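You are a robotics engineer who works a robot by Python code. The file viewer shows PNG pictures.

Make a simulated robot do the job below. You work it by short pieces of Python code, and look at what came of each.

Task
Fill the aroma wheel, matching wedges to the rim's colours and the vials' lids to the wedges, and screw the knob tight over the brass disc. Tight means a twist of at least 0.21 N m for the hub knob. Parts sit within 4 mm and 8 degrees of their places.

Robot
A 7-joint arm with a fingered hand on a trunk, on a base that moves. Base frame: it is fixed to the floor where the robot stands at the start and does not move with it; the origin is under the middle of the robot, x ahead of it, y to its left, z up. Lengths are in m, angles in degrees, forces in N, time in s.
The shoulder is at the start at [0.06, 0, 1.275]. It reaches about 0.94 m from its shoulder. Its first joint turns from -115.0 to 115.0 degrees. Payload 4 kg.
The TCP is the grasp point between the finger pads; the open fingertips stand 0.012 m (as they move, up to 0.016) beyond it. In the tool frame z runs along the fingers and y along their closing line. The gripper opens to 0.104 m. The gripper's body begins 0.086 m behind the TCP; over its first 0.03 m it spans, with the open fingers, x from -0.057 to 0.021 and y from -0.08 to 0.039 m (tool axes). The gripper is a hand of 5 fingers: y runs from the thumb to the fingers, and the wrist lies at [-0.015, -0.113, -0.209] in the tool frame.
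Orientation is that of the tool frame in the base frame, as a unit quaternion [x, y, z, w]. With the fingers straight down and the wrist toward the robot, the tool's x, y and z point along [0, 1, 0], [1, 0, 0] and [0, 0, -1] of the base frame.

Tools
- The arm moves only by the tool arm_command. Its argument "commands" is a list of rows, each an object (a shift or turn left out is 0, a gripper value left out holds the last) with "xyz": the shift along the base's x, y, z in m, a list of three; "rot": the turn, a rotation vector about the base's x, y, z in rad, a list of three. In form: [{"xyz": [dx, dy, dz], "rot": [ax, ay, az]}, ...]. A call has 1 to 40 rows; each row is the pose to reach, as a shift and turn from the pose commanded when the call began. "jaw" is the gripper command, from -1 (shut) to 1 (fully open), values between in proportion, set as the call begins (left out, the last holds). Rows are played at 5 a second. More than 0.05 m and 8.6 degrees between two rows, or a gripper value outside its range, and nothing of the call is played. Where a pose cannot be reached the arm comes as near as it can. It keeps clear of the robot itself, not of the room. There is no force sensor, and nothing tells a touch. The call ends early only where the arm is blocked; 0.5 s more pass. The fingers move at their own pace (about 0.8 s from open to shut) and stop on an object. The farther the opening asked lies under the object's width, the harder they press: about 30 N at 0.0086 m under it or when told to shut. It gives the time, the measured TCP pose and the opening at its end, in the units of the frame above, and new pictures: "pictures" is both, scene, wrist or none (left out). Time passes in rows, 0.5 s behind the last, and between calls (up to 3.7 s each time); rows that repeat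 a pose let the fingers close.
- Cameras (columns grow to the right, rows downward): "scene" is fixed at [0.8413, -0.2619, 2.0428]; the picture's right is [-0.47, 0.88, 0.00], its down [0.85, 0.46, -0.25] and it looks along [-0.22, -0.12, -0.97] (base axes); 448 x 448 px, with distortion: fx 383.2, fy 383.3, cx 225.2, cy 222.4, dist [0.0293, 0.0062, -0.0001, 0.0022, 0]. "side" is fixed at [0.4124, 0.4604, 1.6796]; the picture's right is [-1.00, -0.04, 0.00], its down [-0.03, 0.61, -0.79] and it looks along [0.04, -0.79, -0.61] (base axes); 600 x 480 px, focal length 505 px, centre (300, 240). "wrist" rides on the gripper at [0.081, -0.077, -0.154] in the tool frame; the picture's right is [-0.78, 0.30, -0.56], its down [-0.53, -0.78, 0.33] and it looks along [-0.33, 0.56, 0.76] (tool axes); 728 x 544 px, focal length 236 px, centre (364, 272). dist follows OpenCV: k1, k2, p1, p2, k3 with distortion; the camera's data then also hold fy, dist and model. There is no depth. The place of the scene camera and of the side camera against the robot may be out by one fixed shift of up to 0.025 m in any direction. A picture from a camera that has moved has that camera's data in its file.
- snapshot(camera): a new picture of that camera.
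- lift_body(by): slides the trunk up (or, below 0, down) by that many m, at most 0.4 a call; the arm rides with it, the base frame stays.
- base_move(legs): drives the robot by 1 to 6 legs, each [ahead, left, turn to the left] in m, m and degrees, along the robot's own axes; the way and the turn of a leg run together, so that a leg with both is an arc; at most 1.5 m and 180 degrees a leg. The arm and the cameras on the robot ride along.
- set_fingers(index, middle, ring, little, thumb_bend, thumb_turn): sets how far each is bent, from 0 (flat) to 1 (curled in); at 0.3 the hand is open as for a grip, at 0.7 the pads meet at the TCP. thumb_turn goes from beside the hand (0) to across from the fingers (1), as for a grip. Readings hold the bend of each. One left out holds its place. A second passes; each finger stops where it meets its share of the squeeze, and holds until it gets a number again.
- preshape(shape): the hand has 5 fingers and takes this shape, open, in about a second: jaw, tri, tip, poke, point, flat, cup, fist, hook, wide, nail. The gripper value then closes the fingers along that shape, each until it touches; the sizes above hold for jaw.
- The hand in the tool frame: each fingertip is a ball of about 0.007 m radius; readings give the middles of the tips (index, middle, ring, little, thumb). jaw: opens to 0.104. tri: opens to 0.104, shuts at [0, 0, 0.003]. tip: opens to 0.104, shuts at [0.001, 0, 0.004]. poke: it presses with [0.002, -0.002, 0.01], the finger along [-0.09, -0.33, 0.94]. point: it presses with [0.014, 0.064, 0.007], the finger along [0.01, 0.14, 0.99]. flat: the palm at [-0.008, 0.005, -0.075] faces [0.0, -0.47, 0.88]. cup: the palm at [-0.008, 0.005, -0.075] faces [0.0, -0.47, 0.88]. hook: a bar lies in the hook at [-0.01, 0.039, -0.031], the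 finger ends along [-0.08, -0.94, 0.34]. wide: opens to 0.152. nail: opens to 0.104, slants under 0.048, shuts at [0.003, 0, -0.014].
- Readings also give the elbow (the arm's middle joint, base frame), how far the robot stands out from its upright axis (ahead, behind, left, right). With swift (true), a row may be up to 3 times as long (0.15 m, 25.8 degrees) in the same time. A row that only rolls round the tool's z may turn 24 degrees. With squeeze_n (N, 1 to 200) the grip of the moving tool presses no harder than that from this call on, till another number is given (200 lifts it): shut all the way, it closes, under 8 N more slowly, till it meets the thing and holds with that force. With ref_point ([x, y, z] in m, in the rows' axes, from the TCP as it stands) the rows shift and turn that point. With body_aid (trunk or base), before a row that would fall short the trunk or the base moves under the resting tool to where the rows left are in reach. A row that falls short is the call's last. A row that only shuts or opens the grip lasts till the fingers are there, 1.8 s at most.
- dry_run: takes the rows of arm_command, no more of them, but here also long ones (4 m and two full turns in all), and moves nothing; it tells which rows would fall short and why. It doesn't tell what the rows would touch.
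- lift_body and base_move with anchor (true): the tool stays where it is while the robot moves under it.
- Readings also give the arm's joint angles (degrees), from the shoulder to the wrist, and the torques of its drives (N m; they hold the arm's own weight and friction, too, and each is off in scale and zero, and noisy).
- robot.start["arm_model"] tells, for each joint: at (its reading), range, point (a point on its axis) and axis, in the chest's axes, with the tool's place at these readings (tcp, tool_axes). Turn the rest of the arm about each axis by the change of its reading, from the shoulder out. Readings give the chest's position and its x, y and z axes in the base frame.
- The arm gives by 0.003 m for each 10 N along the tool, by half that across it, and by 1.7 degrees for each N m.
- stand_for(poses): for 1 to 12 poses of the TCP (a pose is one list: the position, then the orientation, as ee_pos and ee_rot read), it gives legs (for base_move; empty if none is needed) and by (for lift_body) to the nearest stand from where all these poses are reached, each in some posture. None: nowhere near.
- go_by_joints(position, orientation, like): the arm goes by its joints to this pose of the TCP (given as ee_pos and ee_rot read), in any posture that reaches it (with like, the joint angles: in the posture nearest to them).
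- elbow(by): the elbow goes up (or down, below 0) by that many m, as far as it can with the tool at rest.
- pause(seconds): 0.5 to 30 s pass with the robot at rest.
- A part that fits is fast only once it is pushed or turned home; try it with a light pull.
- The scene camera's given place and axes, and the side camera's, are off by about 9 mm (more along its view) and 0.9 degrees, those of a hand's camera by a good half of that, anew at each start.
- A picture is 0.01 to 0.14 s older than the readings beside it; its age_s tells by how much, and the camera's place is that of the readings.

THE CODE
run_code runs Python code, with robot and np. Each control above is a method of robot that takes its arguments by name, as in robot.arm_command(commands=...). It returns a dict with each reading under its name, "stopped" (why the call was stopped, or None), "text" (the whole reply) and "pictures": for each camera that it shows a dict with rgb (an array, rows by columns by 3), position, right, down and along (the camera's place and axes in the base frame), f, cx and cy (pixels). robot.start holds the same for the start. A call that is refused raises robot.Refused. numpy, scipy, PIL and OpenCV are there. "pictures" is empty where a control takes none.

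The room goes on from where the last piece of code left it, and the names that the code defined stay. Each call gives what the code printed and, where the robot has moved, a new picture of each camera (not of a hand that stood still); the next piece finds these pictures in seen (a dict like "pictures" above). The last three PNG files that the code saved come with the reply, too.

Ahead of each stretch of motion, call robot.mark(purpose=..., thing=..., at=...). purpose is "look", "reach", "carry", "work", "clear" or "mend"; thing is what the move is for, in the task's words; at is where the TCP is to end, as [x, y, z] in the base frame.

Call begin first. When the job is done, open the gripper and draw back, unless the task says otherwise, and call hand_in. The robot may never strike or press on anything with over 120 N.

Request:
begin()

```text
The code runs in /workdir/runs/start0.
time: 0.0
ee_pos: [-0.0146, -0.4096, 1.2222]
ee_rot: [0.707, 0.707, -0.001, 0.0]
gripper_width: 0.1037
shape: jaw
bend: [0.3, 0.3, 0.3, 0.3, 0.3, 0.97]
fingertips: [[0.0063, 0.0579, 0.003], [-0.0114, 0.0597, 0.0039], [-0.0283, 0.059, 0.0], [-0.0432, 0.0575, -0.0187], [-0.0003, -0.0592, 0.0019]]
joint angles: [80.8, 32.5, -46.2, 91.4, 51.3, 93.4, -137.2]
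joint torques: [-1.52, -15.02, -2.32, -6.9, 0.69, 0.89, -0.21]
elbow: [0.0932, -0.1873, 1.5708]
trunk travel left (down, up): [-0.855, 0.135]
robot x, y, heading: [0.002, -0.0021, -0.1]
stands out: [0.276, 0.276, 0.276, 0.479]
chest position: [-0.0007, -0.0008, 1.2738]
chest axes: [[1.0, 0.0, 0.0003], [0.0, 1.0, 0.0009], [-0.0003, -0.0009, 1.0]]
at 0 s; pictures: scene, wrist, side
```

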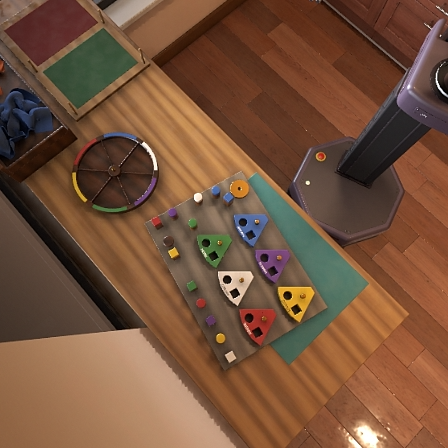

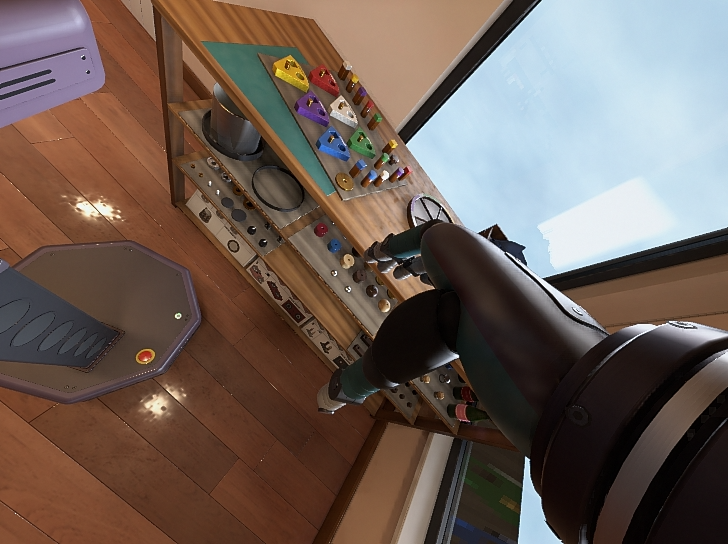

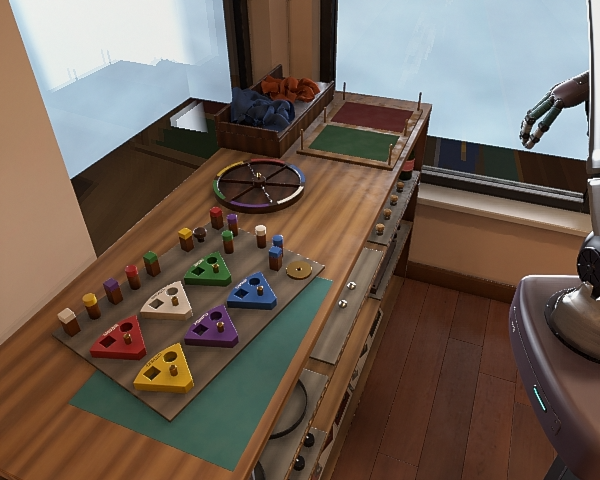

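```python
import cv2, json
from PIL import Image
print(robot.start.keys())
for k,v in robot.start.items():
    if k not in('pictures','text'): print(k, v)
P=robot.start['pictures']
for k,v in P.items():
    print(k,{a:(b if a!='rgb' else b.shape) for a,b in v.items()})
def crop(img,x0,y0,x1,y1,s,fn):
    c=img[y0:y1,x0:x1]
    c=cv2.resize(c,None,fx=s,fy=s,interpolation=cv2.INTER_CUBIC)
    Image.fromarray(c).save(fn)
crop(P['scene']['rgb'],135,160,335,380,5,'a.png')
crop(P['scene']['rgb'],60,120,180,230,8,'b.png')
crop(P['side']['rgb'],40,140,350,430,4,'c.png')
```

```text
dict_keys(['stopped', 'text', 'time', 'ee_pos', 'ee_rot', 'gripper_width', 'shape', 'bend', 'fingertips', 'joint angles', 'joint torques', 'elbow', 'trunk travel left (down, up)', 'robot x, y, heading', 'stands out', 'chest position', 'chest axes', 'pictures', 'arm_model'])
stopped None
time 0.0
ee_pos [-0.0146, -0.4096, 1.2222]
ee_rot [0.707, 0.707, -0.001, 0.0]
gripper_width 0.1037
shape jaw
bend [0.3, 0.3, 0.3, 0.3, 0.3, 0.97]
fingertips [[0.0063, 0.0579, 0.003], [-0.0114, 0.0597, 0.0039], [-0.0283, 0.059, 0.0], [-0.0432, 0.0575, -0.0187], [-0.0003, -0.0592, 0.0019]]
joint angles [80.8, 32.5, -46.2, 91.4, 51.3, 93.4, -137.2]
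joint torques [-1.52, -15.02, -2.32, -6.9, 0.69, 0.89, -0.21]
elbow [0.0932, -0.1873, 1.5708]
trunk travel left (down, up) [-0.855, 0.135]
robot x, y, heading [0.002, -0.0021, -0.1]
stands out [0.276, 0.276, 0.276, 0.479]
chest position [-0.0007, -0.0008, 1.2738]
chest axes [[1.0, 0.0, 0.0003], [0.0, 1.0, 0.0009], [-0.0003, -0.0009, 1.0]]
arm_model {'at': [80.81, 32.5, -46.17, 91.45, 51.34, 93.41, -137.22], 'range': [[-112.0, 112.0], [-18.0, 155.0], [-147.0, 147.0], [2.0, 152.0], [-164.0, 164.0], [-115.0, 115.0], [-172.0, 172.0]], 'point': [[0.0603, 0.001, -0.0999], [0.0603, 0.0011, 0.0001], [0.0694, -0.0545, 0.0887], [0.0904, -0.1843, 0.2954], [0.0209, -0.2603, 0.2515], [-0.1269, -0.4218, 0.158], [-0.0848, -0.4218, 0.1021]], 'axis': [[-0.0003, -0.0009, -1.0], [0.9872, 0.1597, -0.0004], [0.086, -0.5297, 0.8438], [0.7807, -0.4903, -0.3874], [-0.6209, -0.6785, -0.3926], [0.5427, -0.7334, 0.4093], [0.6016, -0.0006, -0.7988]], 'slides': [False, False, False, False, False, False, False], 'tcp': [-0.0135, -0.407, -0.0513], 'tool_axes': [[-0.0003, 1.0, -0.001], [1.0, 0.0003, -0.0003], [-0.0003, -0.001, -1.0]]}
scene {'position': array([ 0.8413, -0.2619,  2.0428]), 'right': array([-0.4743,  0.8804,  0.    ]), 'down': array([ 0.8529,  0.4595, -0.248 ]), 'along': array([-0.2183, -0.1176, -0.9688]), 'f': 383.2, 'cx': 225.2, 'cy': 222.4, 'fy': 383.3, 'dist': array([ 0.0293,  0.0062, -0.0001,  0.0022,  0.    ]), 'model': 'radial', 'age_s': 0.107, 'rgb': (448, 448, 3)}
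wrist {'position': array([-0.0915, -0.3282,  1.377 ]), 'right': array([ 0.2958, -0.7762,  0.5568]), 'down': array([-0.7766, -0.5348, -0.333 ]), 'along': array([ 0.5562, -0.3339, -0.761 ]), 'f': 236.4, 'cx': 364.0, 'cy': 272.0, 'age_s': 0.032, 'rgb': (544, 728, 3)}
side {'position': array([0.4124, 0.4604, 1.6796]), 'right': array([-0.999 , -0.0445,  0.    ]), 'down': array([-0.0273,  0.6124, -0.7901]), 'along': array([ 0.0352, -0.7893, -0.613 ]), 'f': 504.8, 'cx': 300.0, 'cy': 240.0, 'age_s': 0.095, 'rgb': (480, 600, 3)}
at 0 s; pictures: a.png, b.png, c.png
```

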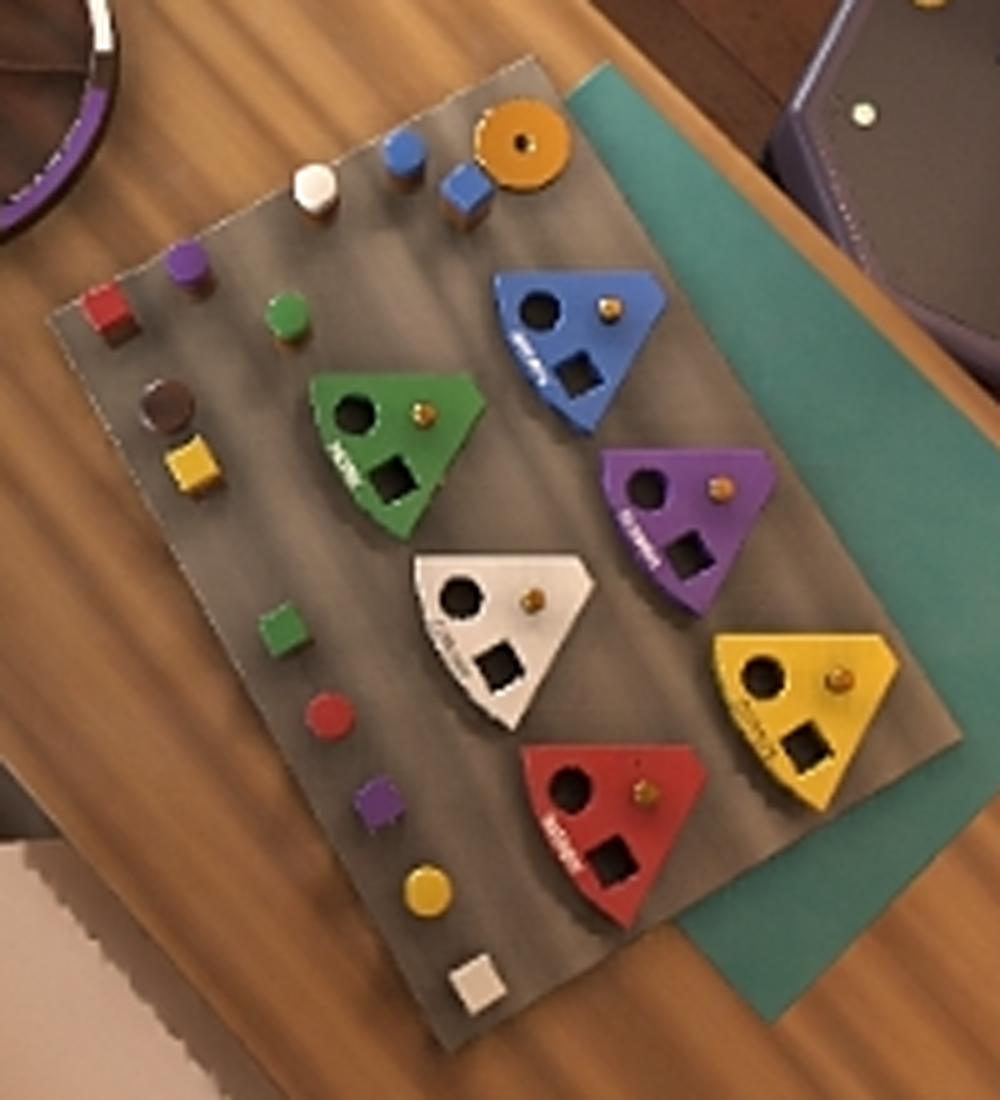

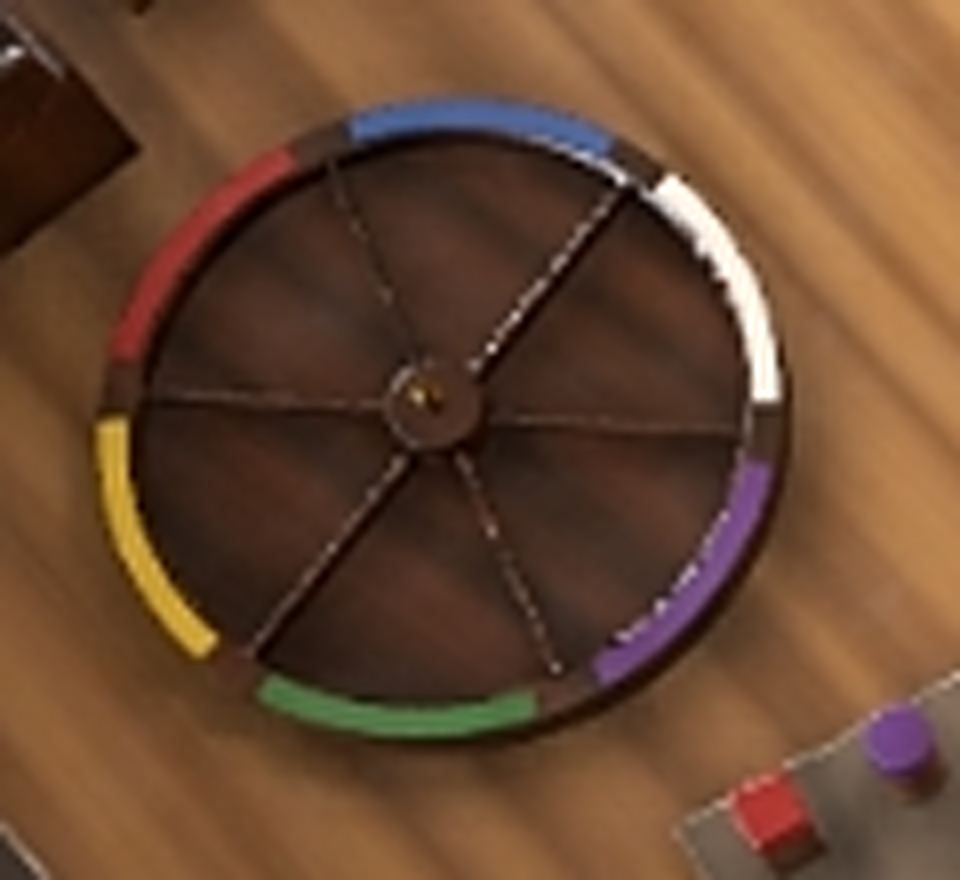

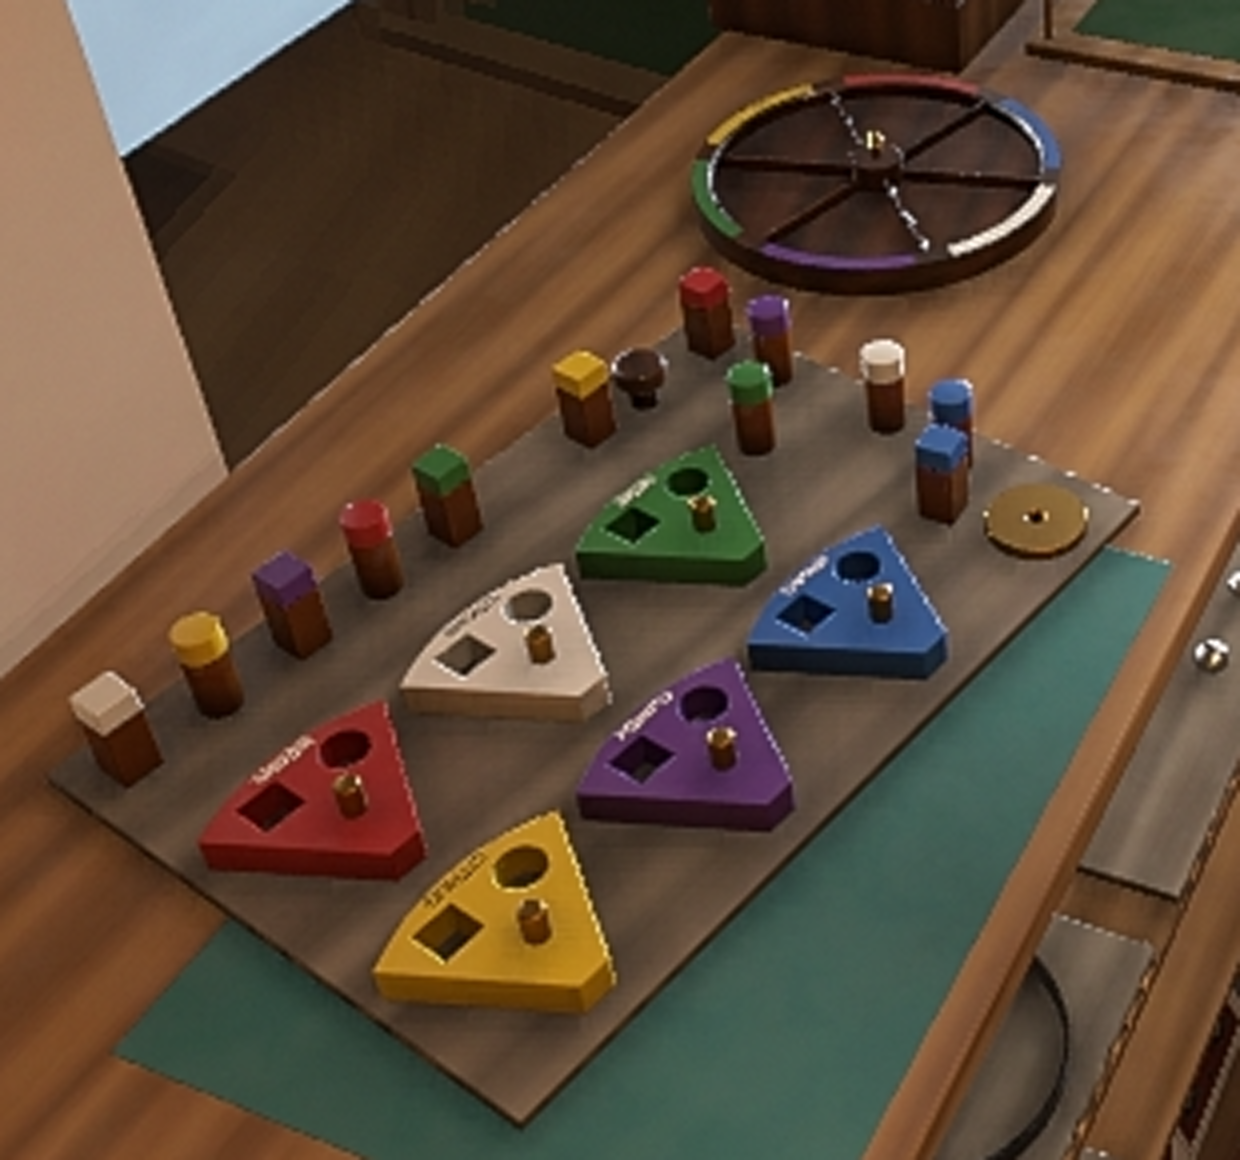

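```python
from scipy.spatial.transform import Rotation as Rot
from scipy.optimize import least_squares
def avg(cam,n=6):
    L=[robot.snapshot(camera=cam)['pictures'][cam] for i in range(n)]
    d=dict(L[-1]); d['rgb']=np.mean([l['rgb'].astype(float) for l in L],0).round().astype(np.uint8); return d
S0=avg('scene'); D0=avg('side'); W0=avg('wrist')
def proj(c,X):
    X=np.atleast_2d(X)-c['position']
    x=X@c['right']/(X@c['along']); y=X@c['down']/(X@c['along'])
    if 'dist' in c:
        k1,k2,p1,p2,k3=c['dist']; r2=x*x+y*y; g=1+k1*r2+k2*r2*r2+k3*r2**3
        x,y=x*g+2*p1*x*y+p2*(r2+2*x*x), y*g+p1*(r2+2*y*y)+2*p2*x*y
    return np.stack([c['cx']+c['f']*x,c['cy']+c.get('fy',c['f'])*y],1)
def ray(c,u):
    u=np.asarray(u,float)
    x=(u[0]-c['cx'])/c['f']; y=(u[1]-c['cy'])/c.get('fy',c['f'])
    if 'dist' in c:
        x,y=cv2.undistortPoints(np.array([[[x,y]]]),np.eye(3),np.array(c['dist'],float))[0,0]
    d=c['right']*x+c['down']*y+c['along']; return d/np.linalg.norm(d)
def onz(c,u,z):
    d=ray(c,u); return c['position']+d*(z-c['position'][2])/d[2]
def tri(obs):
    A=np.zeros((3,3));b=np.zeros(3)
    for c,u in obs:
        d=ray(c,u);M=np.eye(3)-np.outer(d,d);A+=M;b+=M@c['position']
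    X=np.linalg.solve(A,b)
    return X,[ (proj(c,X)[0]-u).round(1) for c,u in obs]
np.set_printoptions(precision=4,suppress=True,linewidth=150)
sa=lambda x,y:(135+x/5,160+y/5)
sb=lambda x,y:(60+x/8,120+y/8)
sc=lambda x,y:(40+x/4,140+y/4)
pts={'redsq':(sa(105,306),sc(704,280)),'purR':(sa(187,262),sc(768,306)),'grnR':(sa(287,314),sc(749,373)),'whR':(sa(315,185),sc(882,351)),
'bluR':(sa(403,151),sc(951,390)),'blusq':(sa(466,186),sc(941,438)),'disc':(sa(522,143),sc(1036,516)),'knob':(sa(167,405),sc(639,364)),
'yelsq':(sa(192,463),sc(580,364)),'grnsq':(sa(284,628),sc(441,461)),'redR':(sa(330,715),sc(365,514)),'pursq':(sa(379,803),sc(284,570)),'yelR':(sa(428,890),sc(198,630)),'whsq':(sa(477,984),sc(106,695)),
'bc1':(sa(48,319),sc(700,310)),'bc2':(sa(533,57),sc(1139,504)),'bc3':(sa(961,738),sc(523,1122)),'bc4':(sa(450,1051),sc(48,775)),
'stud':(sb(422,395),sc(875,136)),'yhole':(sa(763,677),sc(521,866)),'rhole':(sa(570,789),sc(345,748)),'bhole':(sa(540,311),sc(858,566)),'ghole':(sa(355,413),sc(687,481)),
'ypeg':(sa(839,680),sc(534,908)),'gpeg':(sa(423,412),sc(702,503))}
for k,(a,b) in pts.items():
    print(k,*tri([(S0,a),(D0,b)]))
crop(D0['rgb'],200,145,320,225,10,'a.png')
crop(D0['rgb'],170,195,330,290,8,'b.png')
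crop(W0['rgb'],250,40,470,240,5,'c.png')
```

```text
redsq [ 0.6801 -0.5786  0.9558] [array([ 0.3, -3.4]), array([-3.7,  1.5])]
purR [ 0.6346 -0.5491  0.9579] [array([ 0.3, -3.3]), array([-3.7,  1.6])]
grnR [ 0.6349 -0.4813  0.9576] [array([ 0.3, -3. ]), array([-3.5,  1.5])]
whR [ 0.5582 -0.5053  0.9584] [array([ 0.3, -2.9]), array([-3.4,  1.6])]
bluR [ 0.5141 -0.4696  0.9576] [array([ 0.4, -3. ]), array([-3.5,  1.7])]
blusq [ 0.5159 -0.4259  0.957 ] [array([ 0.3, -2.9]), array([-3.4,  1.6])]
disc [ 0.4611 -0.4151  0.91  ] [array([ 0.3, -2.6]), array([-3.2,  1.6])]
knob [ 0.7122 -0.5219  0.9316] [array([ 0.2, -3.1]), array([-3.5,  1.4])]
yelsq [ 0.7374 -0.4862  0.9575] [array([ 0.2, -3.2]), array([-3.7,  1.4])]
grnsq [ 0.7945 -0.3934  0.9578] [array([ 0.1, -3.1]), array([-3.8,  1.3])]
redR [ 0.8238 -0.3477  0.9572] [array([ 0. , -3.2]), array([-4.1,  1.3])]
pursq [ 0.8523 -0.3012  0.9579] [array([-0. , -3.3]), array([-4.3,  1.3])]
yelR [ 0.8802 -0.2557  0.9577] [array([-0.1, -3.1]), array([-4.1,  1.2])]
whsq [ 0.9097 -0.2101  0.9565] [array([-0.2, -3.3]), array([-4.6,  1.3])]
bc1 [ 0.6961 -0.6208  0.9023] [array([ 0.3, -3.3]), array([-3.6,  1.5])]
bc2 [ 0.4026 -0.4373  0.9014] [array([ 0.4, -2.9]), array([-3.6,  1.8])]
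bc3 [ 0.6626 -0.0227  0.9004] [array([-0.2, -2.2]), array([-3.6,  1.5])]
bc4 [ 0.9519 -0.204   0.9034] [array([-0.2, -3.1]), array([-4.3,  1.2])]
stud [ 0.5971 -0.7862  0.9392] [array([ 0.4, -3.9]), array([-3.8,  1.9])]
yhole [ 0.6891 -0.1409  0.9242] [array([-0.1, -2.2]), array([-3.3,  1.3])]
rhole [ 0.7962 -0.2101  0.9241] [array([-0.1, -2.6]), array([-3.7,  1.2])]
bhole [ 0.5559 -0.3538  0.9239] [array([ 0.2, -2.5]), array([-3.2,  1.4])]
ghole [ 0.6636 -0.422   0.9238] [array([ 0.2, -2.6]), array([-3.2,  1.3])]
ypeg [ 0.6719 -0.1045  0.9403] [array([-0.1, -2.4]), array([-3.6,  1.4])]
gpeg [ 0.6466 -0.3849  0.9396] [array([ 0.2, -2.6]), array([-3.3,  1.4])]
at 0 s; pictures: a.png, b.png, c.png
```

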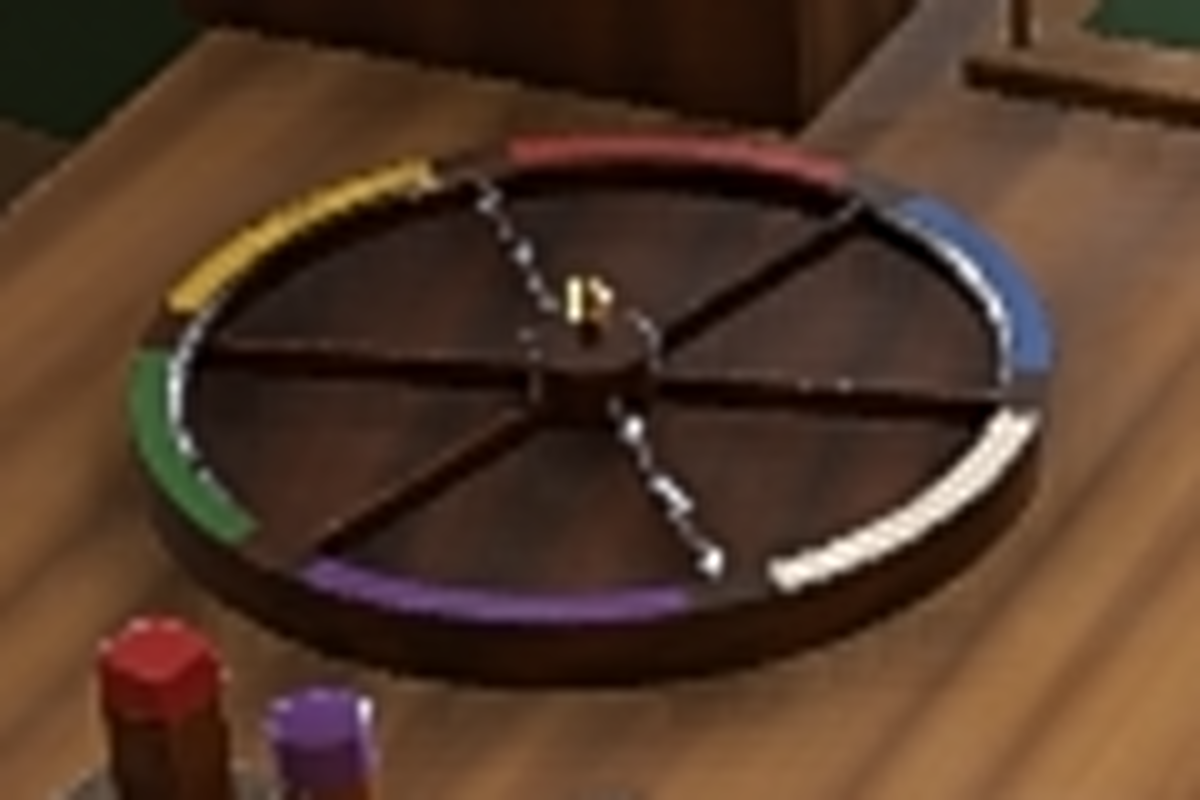

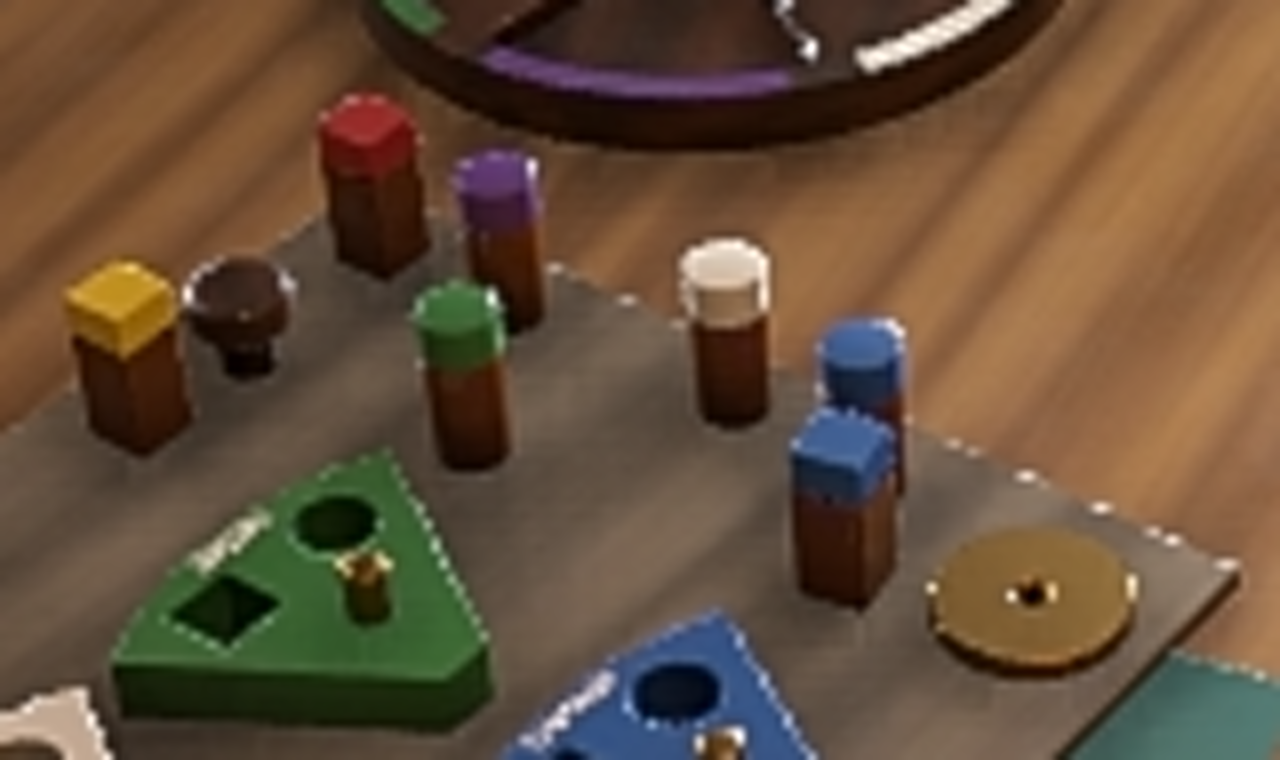

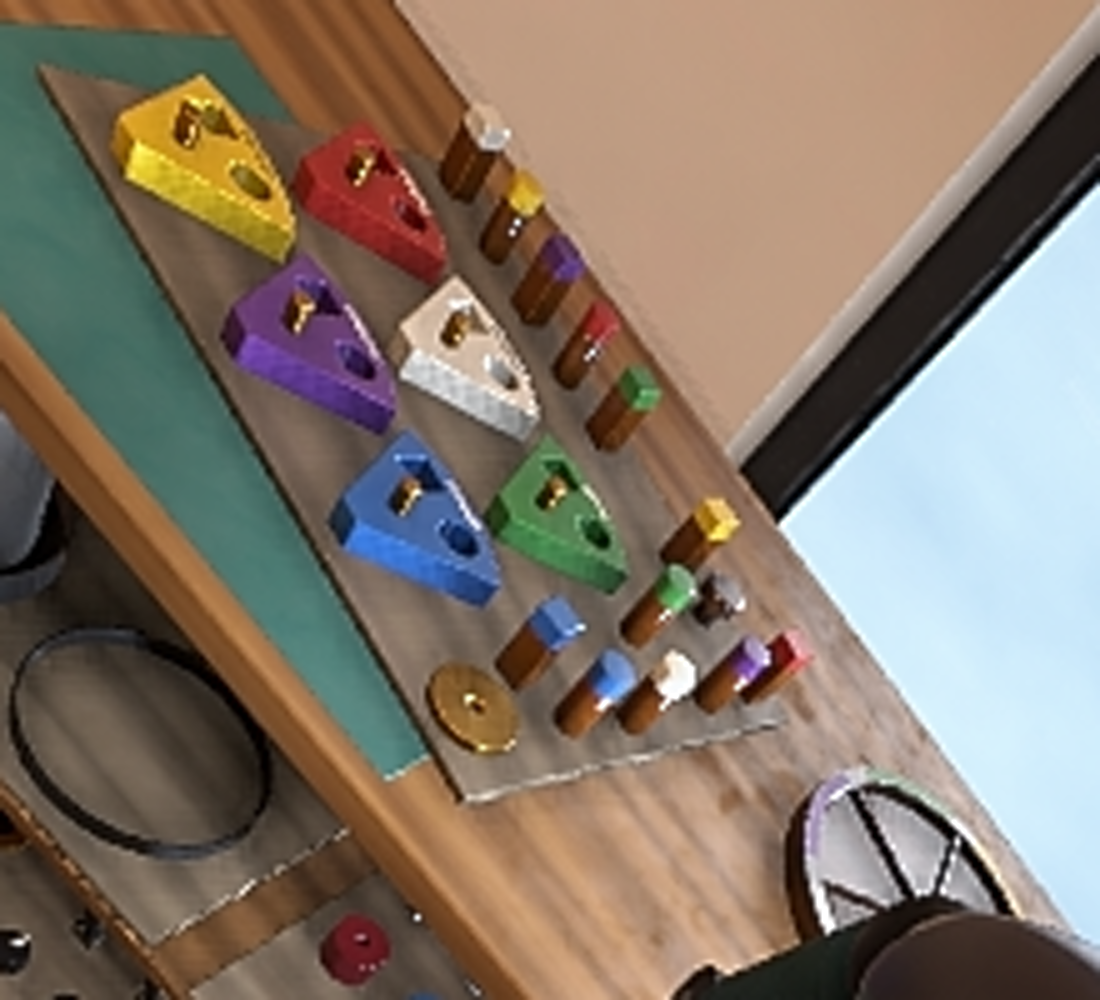

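```python
crop(S0['rgb'],0,0,448,448,2.5,'a.png')
crop(D0['rgb'],0,0,600,480,2,'b.png')
crop(W0['rgb'],0,0,728,544,1.6,'c.png')
for u in [(408,322),(283,447),(148,63),(260,172),(100,278),(143,332),(20,180)]:
    print(u,onz(S0,u,0.897))
for u in [(96,258),(0,352),(205,160),(432,105),(250,470),(360,260)]:
    print(u,onz(D0,u,0.897))
```

```text
(408, 322) [0.5943 0.199  0.897 ]
(283, 447) [1.0528 0.0256 0.897 ]
(148, 63) [ 0.212  -0.9026  0.897 ]
(260, 172) [ 0.3844 -0.382   0.897 ]
(100, 278) [ 0.9096 -0.6477  0.897 ]
(143, 332) [ 0.9807 -0.455   0.897 ]
(20, 180) [ 0.769  -1.0369  0.897 ]
(96, 258) [ 0.9469 -0.4544  0.897 ]
(0, 352) [ 1.0307 -0.162   0.897 ]
(205, 160) [ 0.7774 -0.9482  0.897 ]
(432, 105) [-0.0137 -1.4191  0.897 ]
(250, 470) [0.5103 0.0535 0.897 ]
(360, 260) [ 0.3096 -0.4753  0.897 ]
at 0 s; pictures: a.png, b.png, c.png
```

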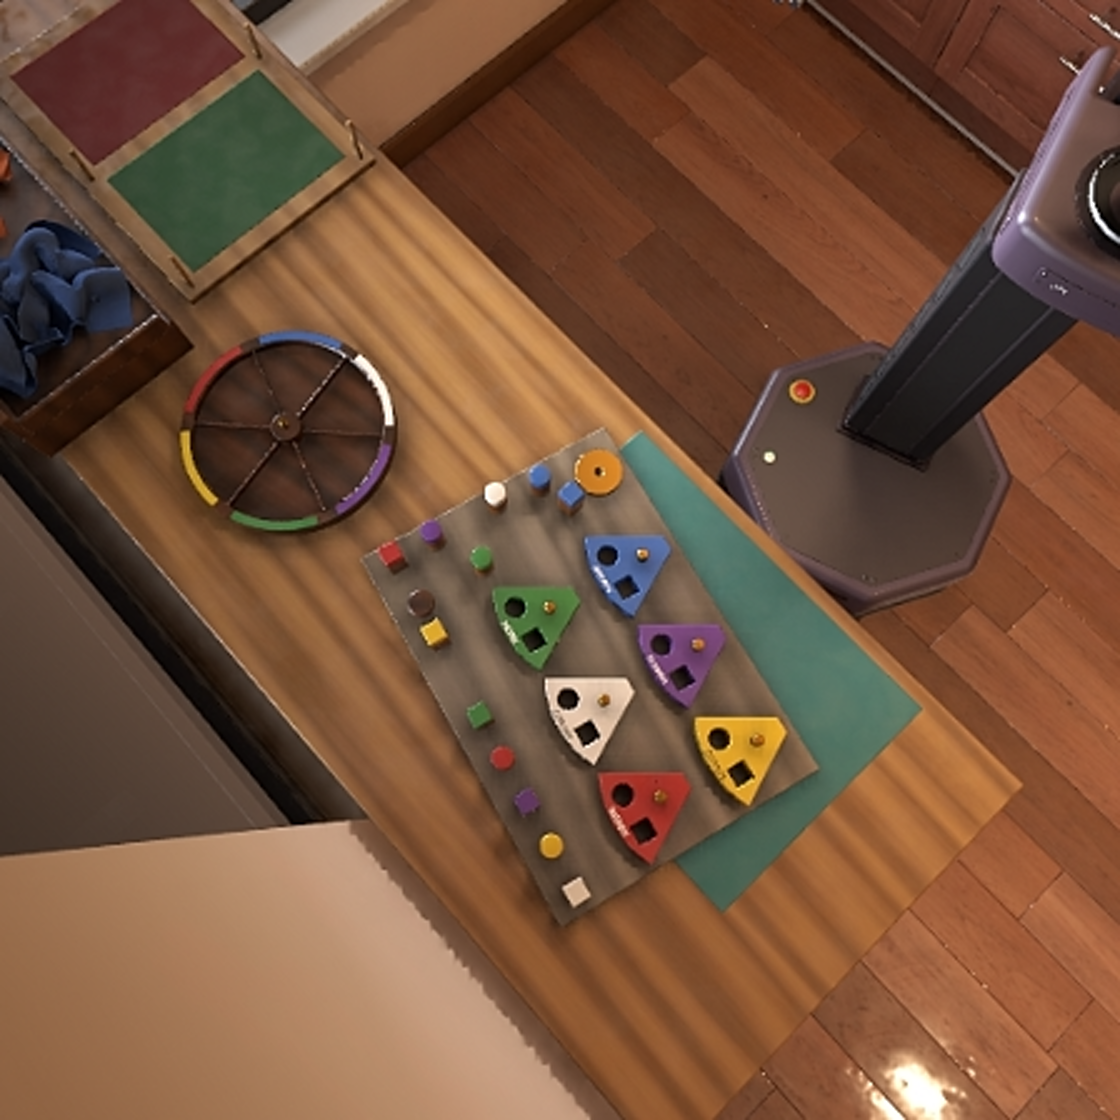

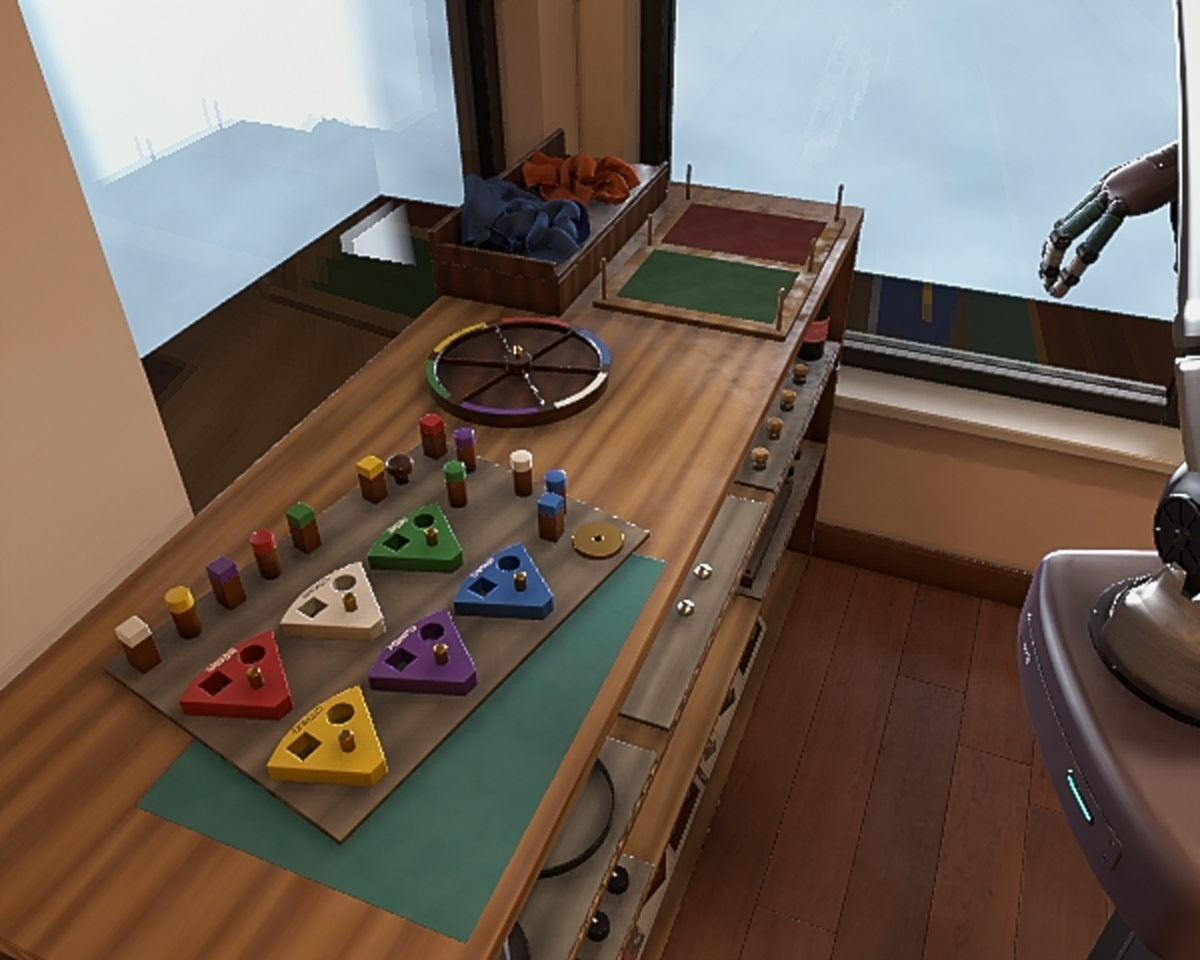

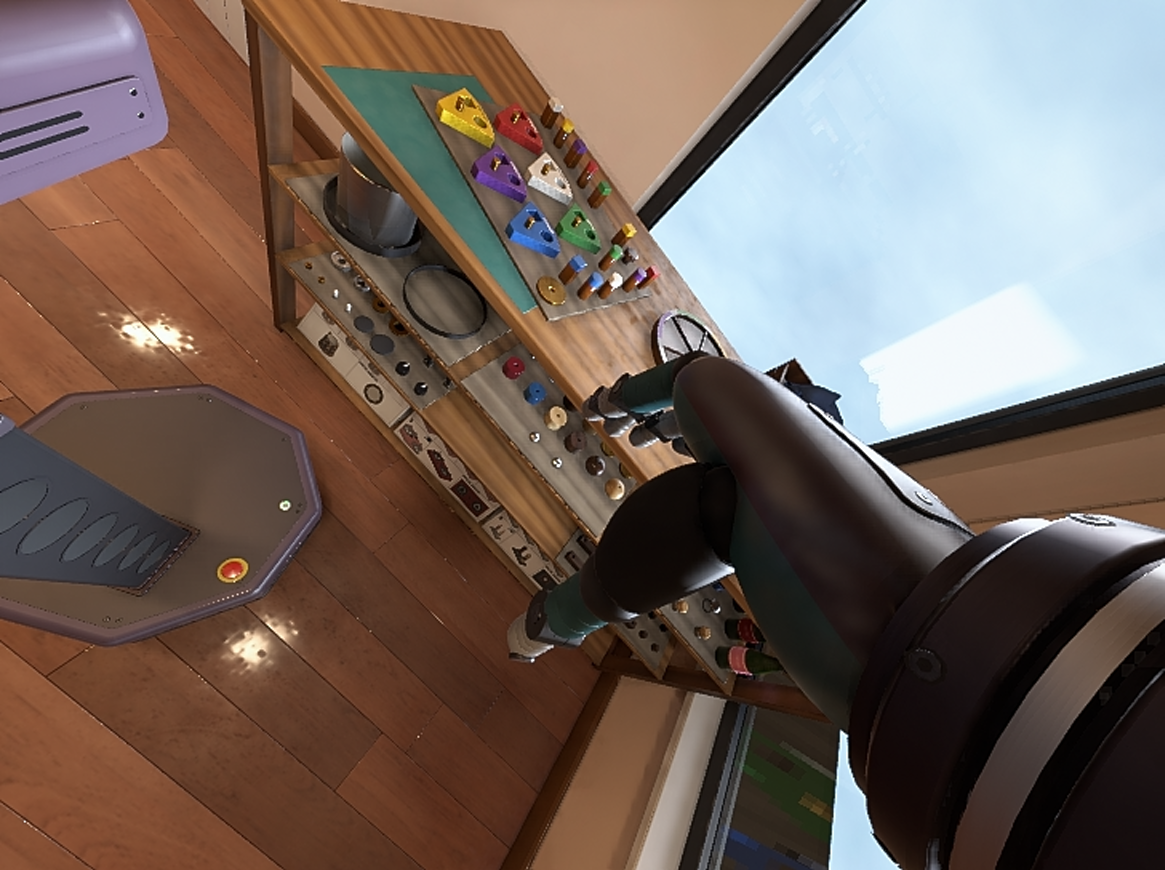

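```python
wc=lambda x,y:(250+x/5,40+y/5)
wp={'redsq':wc(797,648),'purR':wc(757,652),'grnR':wc(681,583),'whR':wc(678,670),'bluR':wc(617,670),'blusq':wc(565,617),'disc':wc(476,704),'knob':wc(726,594),'yelsq':wc(720,517),'grnsq':wc(642,385),'redR':wc(603,318),'pursq':wc(567,255),'yelR':wc(527,190),'whsq':wc(491,126),'bc2':wc(463,801),'bc3':wc(40,67),'bc1':wc(785,722),'yhole':wc(250,183),'rhole':wc(410,213),'bhole':wc(459,539),'ghole':wc(598,535)}
names=list(pts)
def camadj(c,p):
    R=Rot.from_rotvec(p[3:6]).as_matrix(); d=dict(c); d['position']=c['position']+p[:3]
    for k in('right','down','along'): d[k]=R@c[k]
    return d
X0=np.array([tri([(S0,pts[k][0]),(D0,pts[k][1])])[0] for k in names])
def res(p):
    cs=[camadj(c,p[6*i:6*i+6]) for i,c in enumerate((S0,D0,W0))]; X=p[18:].reshape(-1,3); r=[]
    for k,x in zip(names,X):
        r+=list((proj(cs[0],x)[0]-pts[k][0])/.4)+list((proj(cs[1],x)[0]-pts[k][1])/.4)
        if k in wp: r+=list((proj(cs[2],x)[0]-wp[k])/.5)
    for i,(sp,sr) in enumerate(((.014,.009),(.014,.009),(.004,.005))):
        r+=list(p[6*i:6*i+3]/sp)+list(p[6*i+3:6*i+6]/sr)
    z=[x[2] for k,x in zip(names,X) if k[-1]=='R' or k[-2:]=='sq']; r+=list((z-np.mean(z))/.0005)
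    return np.array(r)
o=least_squares(res,np.r_[np.zeros(18),X0.ravel()])
print(o.x[:18].reshape(3,6),np.std(o.fun))
X1=dict(zip(names,o.x[18:].reshape(-1,3)))
for k in X1: print(k,X1[k])
S1,D1,W1=[camadj(c,o.x[6*i:6*i+6]) for i,c in enumerate((S0,D0,W0))]
zr=X1['bc1'][2]+0.018
for n,(a,b) in {'blue':((352,130),(612,150)),'white':((662,185),(767,402)),'purple':((760,465),(600,672)),'green':((535,705),(262,688)),'yellow':((208,648),(112,420)),'red':((122,360),(293,158))}.items():
    A,B=onz(S1,sb(*a),zr),onz(S1,sb(*b),zr); m=(A+B)/2-X1['stud']
    print(n,A,B,np.degrees(np.arctan2(m[1],m[0])))
for u in [(408,322),(148,63),(260,172)]: print(onz(S1,u,X1['bc1'][2]-.004))
```

```text
[[-0.0042  0.0189 -0.0113  0.0081 -0.0007 -0.007 ]
 [ 0.0073  0.0075 -0.0007  0.0116 -0.0097  0.0078]
 [-0.0003 -0.0022  0.001  -0.0031 -0.007  -0.0023]] 0.4628537780921057
redsq [ 0.6867 -0.5379  0.9679]
purR [ 0.6426 -0.5101  0.9683]
grnR [ 0.6428 -0.444   0.9682]
whR [ 0.568  -0.467   0.9683]
bluR [ 0.5249 -0.4321  0.9682]
blusq [ 0.5269 -0.3897  0.9683]
disc [ 0.4739 -0.3776  0.9238]
knob [ 0.7185 -0.4835  0.9427]
yelsq [ 0.7428 -0.4491  0.9681]
grnsq [ 0.7987 -0.359   0.9682]
redR [ 0.8272 -0.3141  0.9682]
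pursq [ 0.8554 -0.2695  0.9682]
yelR [ 0.8829 -0.2248  0.9682]
whsq [ 0.9115 -0.1804  0.968 ]
bc1 [ 0.7027 -0.5792  0.913 ]
bc2 [ 0.4164 -0.3998  0.914 ]
bc3 [0.6697 0.0042 0.9156]
bc4 [ 0.9535 -0.1737  0.9158]
stud [ 0.6061 -0.7396  0.9493]
yhole [ 0.6957 -0.1113  0.9375]
rhole [ 0.8003 -0.1786  0.938 ]
bhole [ 0.5659 -0.3191  0.9364]
ghole [ 0.6713 -0.3861  0.9359]
ypeg [ 0.6787 -0.0762  0.9536]
gpeg [ 0.6543 -0.3497  0.9513]
blue [ 0.5222 -0.8298  0.931 ] [ 0.4816 -0.7364  0.931 ] -157.3590925152055
white [ 0.4851 -0.7117  0.931 ] [ 0.5436 -0.6302  0.931 ] 143.18083773199126
purple [ 0.5669 -0.6196  0.931 ] [ 0.6659 -0.6306  0.931 ] 84.87499917234727
green [ 0.6882 -0.6453  0.931 ] [ 0.7303 -0.7381  0.931 ] 24.938895721893072
yellow [ 0.7265 -0.7642  0.931 ] [ 0.6672 -0.8454  0.931 ] -35.691921172066856
red [ 0.6449 -0.8555  0.931 ] [ 0.5431 -0.8435  0.931 ] -96.28907339251147
[0.5984 0.2208 0.909 ]
[ 0.2201 -0.8542  0.909 ]
[ 0.39   -0.3483  0.909 ]
at 0 s; pictures: none, as the robot has not moved
```

```python
AM=robot.start['arm_model']
AP=np.array(AM['point']);AA=np.array(AM['axis']);AA/=np.linalg.norm(AA,axis=1)[:,None];Q0=np.array(AM['at']);QR=np.array(AM['range'])
T0=np.array(AM['tcp']);R0=np.array(AM['tool_axes']).T
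def fk(q,full=False):
    R=np.eye(3);t=np.zeros(3);js=[]
    for i in range(7):
        Ri=Rot.from_rotvec(AA[i]*np.radians(q[i]-Q0[i])).as_matrix()
        js.append((R@AP[i]+t,R@AA[i]))
        t=t+R@(AP[i]-Ri@AP[i]);R=R@Ri
    return (R@T0+t,R@R0,js) if full else (R@T0+t,R@R0)
RD=np.array([[0,1,0],[1,0,0],[0,0,-1.]])
def Rz(a): return Rot.from_euler('z',a,degrees=True).as_matrix()
def Ry(psi): return Rz(psi)@RD
def ik(p,R,q0,w=1e-4):
    def f(q):
        pp,RR=fk(q); return np.r_[(pp-p)*10,Rot.from_matrix(RR@R.T).as_rotvec(),w*np.radians(q-q0)]
    o=least_squares(f,np.clip(q0,QR[:,0]+.1,QR[:,1]-.1),bounds=(QR[:,0],QR[:,1]),max_nfev=60); return o.x,np.abs(o.fun[:6]).max()
# pure geometry: wrist distance from shoulder
def wd(p,psi,sh): return np.linalg.norm(p+Ry(psi)@np.array([-.015,-.113,-.209])-sh)
nn=np.array([.944,-.329,0]);tt=np.array([.329,.944,0])
print('edge',[np.array(p)@nn for p in ([0.5984,0.2208,0],[0.2201,-0.8542,0],[0.39,-0.3483,0])])
C=X1['stud'].copy()
bay={'yellow':-35.7,'green':24.5,'purple':84.5,'white':144.3,'blue':204.3,'red':-95.7}
u=lambda a:np.array([np.cos(np.radians(a)),np.sin(np.radians(a)),0])
for ts in(-.2,-.25,-.3,-.35):
    sh=nn*.235+tt*ts+[0,0,1.22]
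    print('t',ts,sh)
    for k in ['whsq','yelR','pursq','ypeg','redsq','disc']:
        p=X1[k].copy();p[2]=.96;az=np.degrees(np.arctan2(*(p-sh)[1::-1]));print(' ',k,round(az),[round(wd(p,az+d,sh),3) for d in(-90,-45,0,45,90)])
    for k in bay:
        p=C+.085*u(bay[k]);p[2]=.96;az=np.degrees(np.arctan2(*(p-sh)[1::-1]));print(' ',k,round(az),[round(wd(p,az+d,sh),3) for d in(-90,-45,0,45,90)])
print(np.linalg.norm(AP[3]-AP[1]),np.linalg.norm(AP[5]-AP[3]))
```

```text
edge [np.float64(0.4922464), np.float64(0.48880619999999997), np.float64(0.4827507)]
t -0.2 [ 0.156  -0.2661  1.22  ]
  whsq 6 [np.float64(0.756), np.float64(0.675), np.float64(0.65), np.float64(0.699), np.float64(0.785)]
  yelR 3 [np.float64(0.724), np.float64(0.643), np.float64(0.617), np.float64(0.667), np.float64(0.753)]
  pursq 0 [np.float64(0.695), np.float64(0.615), np.float64(0.589), np.float64(0.639), np.float64(0.725)]
  ypeg 20 [np.float64(0.555), np.float64(0.473), np.float64(0.446), np.float64(0.498), np.float64(0.584)]
  redsq -27 [np.float64(0.594), np.float64(0.513), np.float64(0.486), np.float64(0.537), np.float64(0.624)]
  disc -19 [np.float64(0.345), np.float64(0.261), np.float64(0.23), np.float64(0.287), np.float64(0.373)]
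  yellow -45 [np.float64(0.733), np.float64(0.652), np.float64(0.626), np.float64(0.676), np.float64(0.762)]
  green -40 [np.float64(0.682), np.float64(0.601), np.float64(0.575), np.float64(0.625), np.float64(0.712)]
  purple -40 [np.float64(0.599), np.float64(0.518), np.float64(0.491), np.float64(0.542), np.float64(0.628)]
  white -48 [np.float64(0.569), np.float64(0.487), np.float64(0.46), np.float64(0.511), np.float64(0.598)]
  blue -54 [np.float64(0.628), np.float64(0.547), np.float64(0.52), np.float64(0.571), np.float64(0.657)]
  red -52 [np.float64(0.708), np.float64(0.627), np.float64(0.601), np.float64(0.651), np.float64(0.737)]
t -0.25 [ 0.1396 -0.3133  1.22  ]
  whsq 10 [np.float64(0.778), np.float64(0.698), np.float64(0.672), np.float64(0.722), np.float64(0.808)]
  yelR 7 [np.float64(0.744), np.float64(0.664), np.float64(0.638), np.float64(0.687), np.float64(0.774)]
  pursq 4 [np.float64(0.713), np.float64(0.632), np.float64(0.606), np.float64(0.656), np.float64(0.743)]
  ypeg 24 [np.float64(0.587), np.float64(0.506), np.float64(0.479), np.float64(0.53), np.float64(0.617)]
  redsq -22 [np.float64(0.59), np.float64(0.508), np.float64(0.481), np.float64(0.532), np.float64(0.619)]
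  disc -11 [np.float64(0.348), np.float64(0.264), np.float64(0.234), np.float64(0.29), np.float64(0.376)]
  yellow -42 [np.float64(0.712), np.float64(0.632), np.float64(0.606), np.float64(0.655), np.float64(0.742)]
  green -36 [np.float64(0.667), np.float64(0.586), np.float64(0.559), np.float64(0.61), np.float64(0.696)]
  purple -36 [np.float64(0.583), np.float64(0.502), np.float64(0.475), np.float64(0.526), np.float64(0.613)]
  white -43 [np.float64(0.547), np.float64(0.465), np.float64(0.438), np.float64(0.49), np.float64(0.576)]
  blue -50 [np.float64(0.601), np.float64(0.52), np.float64(0.493), np.float64(0.544), np.float64(0.631)]
  red -48 [np.float64(0.683), np.float64(0.602), np.float64(0.576), np.float64(0.626), np.float64(0.712)]
t -0.3 [ 0.1231 -0.3605  1.22  ]
  whsq 13 [np.float64(0.803), np.float64(0.723), np.float64(0.698), np.float64(0.747), np.float64(0.833)]
  yelR 10 [np.float64(0.767), np.float64(0.687), np.float64(0.661), np.float64(0.71), np.float64(0.796)]
  pursq 7 [np.float64(0.733), np.float64(0.653), np.float64(0.627), np.float64(0.677), np.float64(0.763)]
  ypeg 27 [np.float64(0.622), np.float64(0.54), np.float64(0.514), np.float64(0.564), np.float64(0.651)]
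  redsq -17 [np.float64(0.589), np.float64(0.508), np.float64(0.481), np.float64(0.532), np.float64(0.618)]
  disc -3 [np.float64(0.358), np.float64(0.274), np.float64(0.244), np.float64(0.3), np.float64(0.387)]
  yellow -38 [np.float64(0.695), np.float64(0.614), np.float64(0.588), np.float64(0.638), np.float64(0.725)]
  green -32 [np.float64(0.654), np.float64(0.573), np.float64(0.547), np.float64(0.597), np.float64(0.684)]
  purple -31 [np.float64(0.571), np.float64(0.49), np.float64(0.463), np.float64(0.514), np.float64(0.601)]
  white -39 [np.float64(0.529), np.float64(0.447), np.float64(0.419), np.float64(0.471), np.float64(0.558)]
  blue -46 [np.float64(0.578), np.float64(0.497), np.float64(0.47), np.float64(0.521), np.float64(0.607)]
  red -44 [np.float64(0.66), np.float64(0.579), np.float64(0.553), np.float64(0.603), np.float64(0.69)]
t -0.35 [ 0.1067 -0.4077  1.22  ]
  whsq 16 [np.float64(0.831), np.float64(0.751), np.float64(0.725), np.float64(0.774), np.float64(0.86)]
  yelR 13 [np.float64(0.792), np.float64(0.712), np.float64(0.687), np.float64(0.736), np.float64(0.822)]
  pursq 10 [np.float64(0.757), np.float64(0.676), np.float64(0.65), np.float64(0.7), np.float64(0.786)]
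  ypeg 30 [np.float64(0.658), np.float64(0.577), np.float64(0.551), np.float64(0.601), np.float64(0.687)]
  redsq -13 [np.float64(0.593), np.float64(0.511), np.float64(0.484), np.float64(0.535), np.float64(0.622)]
  disc 5 [np.float64(0.375), np.float64(0.291), np.float64(0.261), np.float64(0.317), np.float64(0.403)]
  yellow -34 [np.float64(0.681), np.float64(0.6), np.float64(0.574), np.float64(0.624), np.float64(0.711)]
  green -27 [np.float64(0.646), np.float64(0.565), np.float64(0.538), np.float64(0.589), np.float64(0.675)]
  purple -26 [np.float64(0.563), np.float64(0.482), np.float64(0.455), np.float64(0.506), np.float64(0.593)]
  white -33 [np.float64(0.515), np.float64(0.433), np.float64(0.405), np.float64(0.457), np.float64(0.544)]
  blue -41 [np.float64(0.558), np.float64(0.476), np.float64(0.449), np.float64(0.501), np.float64(0.587)]
  red -40 [np.float64(0.641), np.float64(0.56), np.float64(0.534), np.float64(0.584), np.float64(0.67)]
0.34997322754747967 0.3500061428032371
at 0 s; pictures: none, as the robot has not moved
```

```python
robot.mark(purpose="reach",thing="yellow wedge",at=[0.679,-0.076,0.95])
r=robot.base_move(legs=[[0.136,-0.247,-19]])
print(r['text'])
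```

```text
time: 2.4
ee_pos: [-0.0552, -0.6477, 1.2221]
ee_rot: [0.813, 0.582, 0.0, 0.0]
gripper_width: 0.1037
shape: jaw
bend: [0.3, 0.3, 0.3, 0.3, 0.3, 0.97]
fingertips: [[0.0063, 0.0579, 0.003], [-0.0114, 0.0597, 0.0039], [-0.0283, 0.059, 0.0], [-0.0432, 0.0575, -0.0187], [-0.0003, -0.0592, 0.0019]]
joint angles: [80.9, 32.6, -46.1, 91.4, 51.3, 93.5, -137.2]
joint torques: [-1.42, -15.31, -2.6, -6.7, 0.65, 0.81, -0.22]
elbow: [0.1169, -0.4682, 1.5693]
trunk travel left (down, up): [-0.855, 0.135]
robot x, y, heading: [0.0886, -0.2618, -19.0]
stands out: [0.276, 0.276, 0.276, 0.479]
chest position: [0.0906, -0.2655, 1.2753]
chest axes: [[0.9463, -0.3232, 0.0002], [0.3232, 0.9463, 0.0011], [-0.0005, -0.001, 1.0]]
at 2 s; pictures: scene, wrist, side
```

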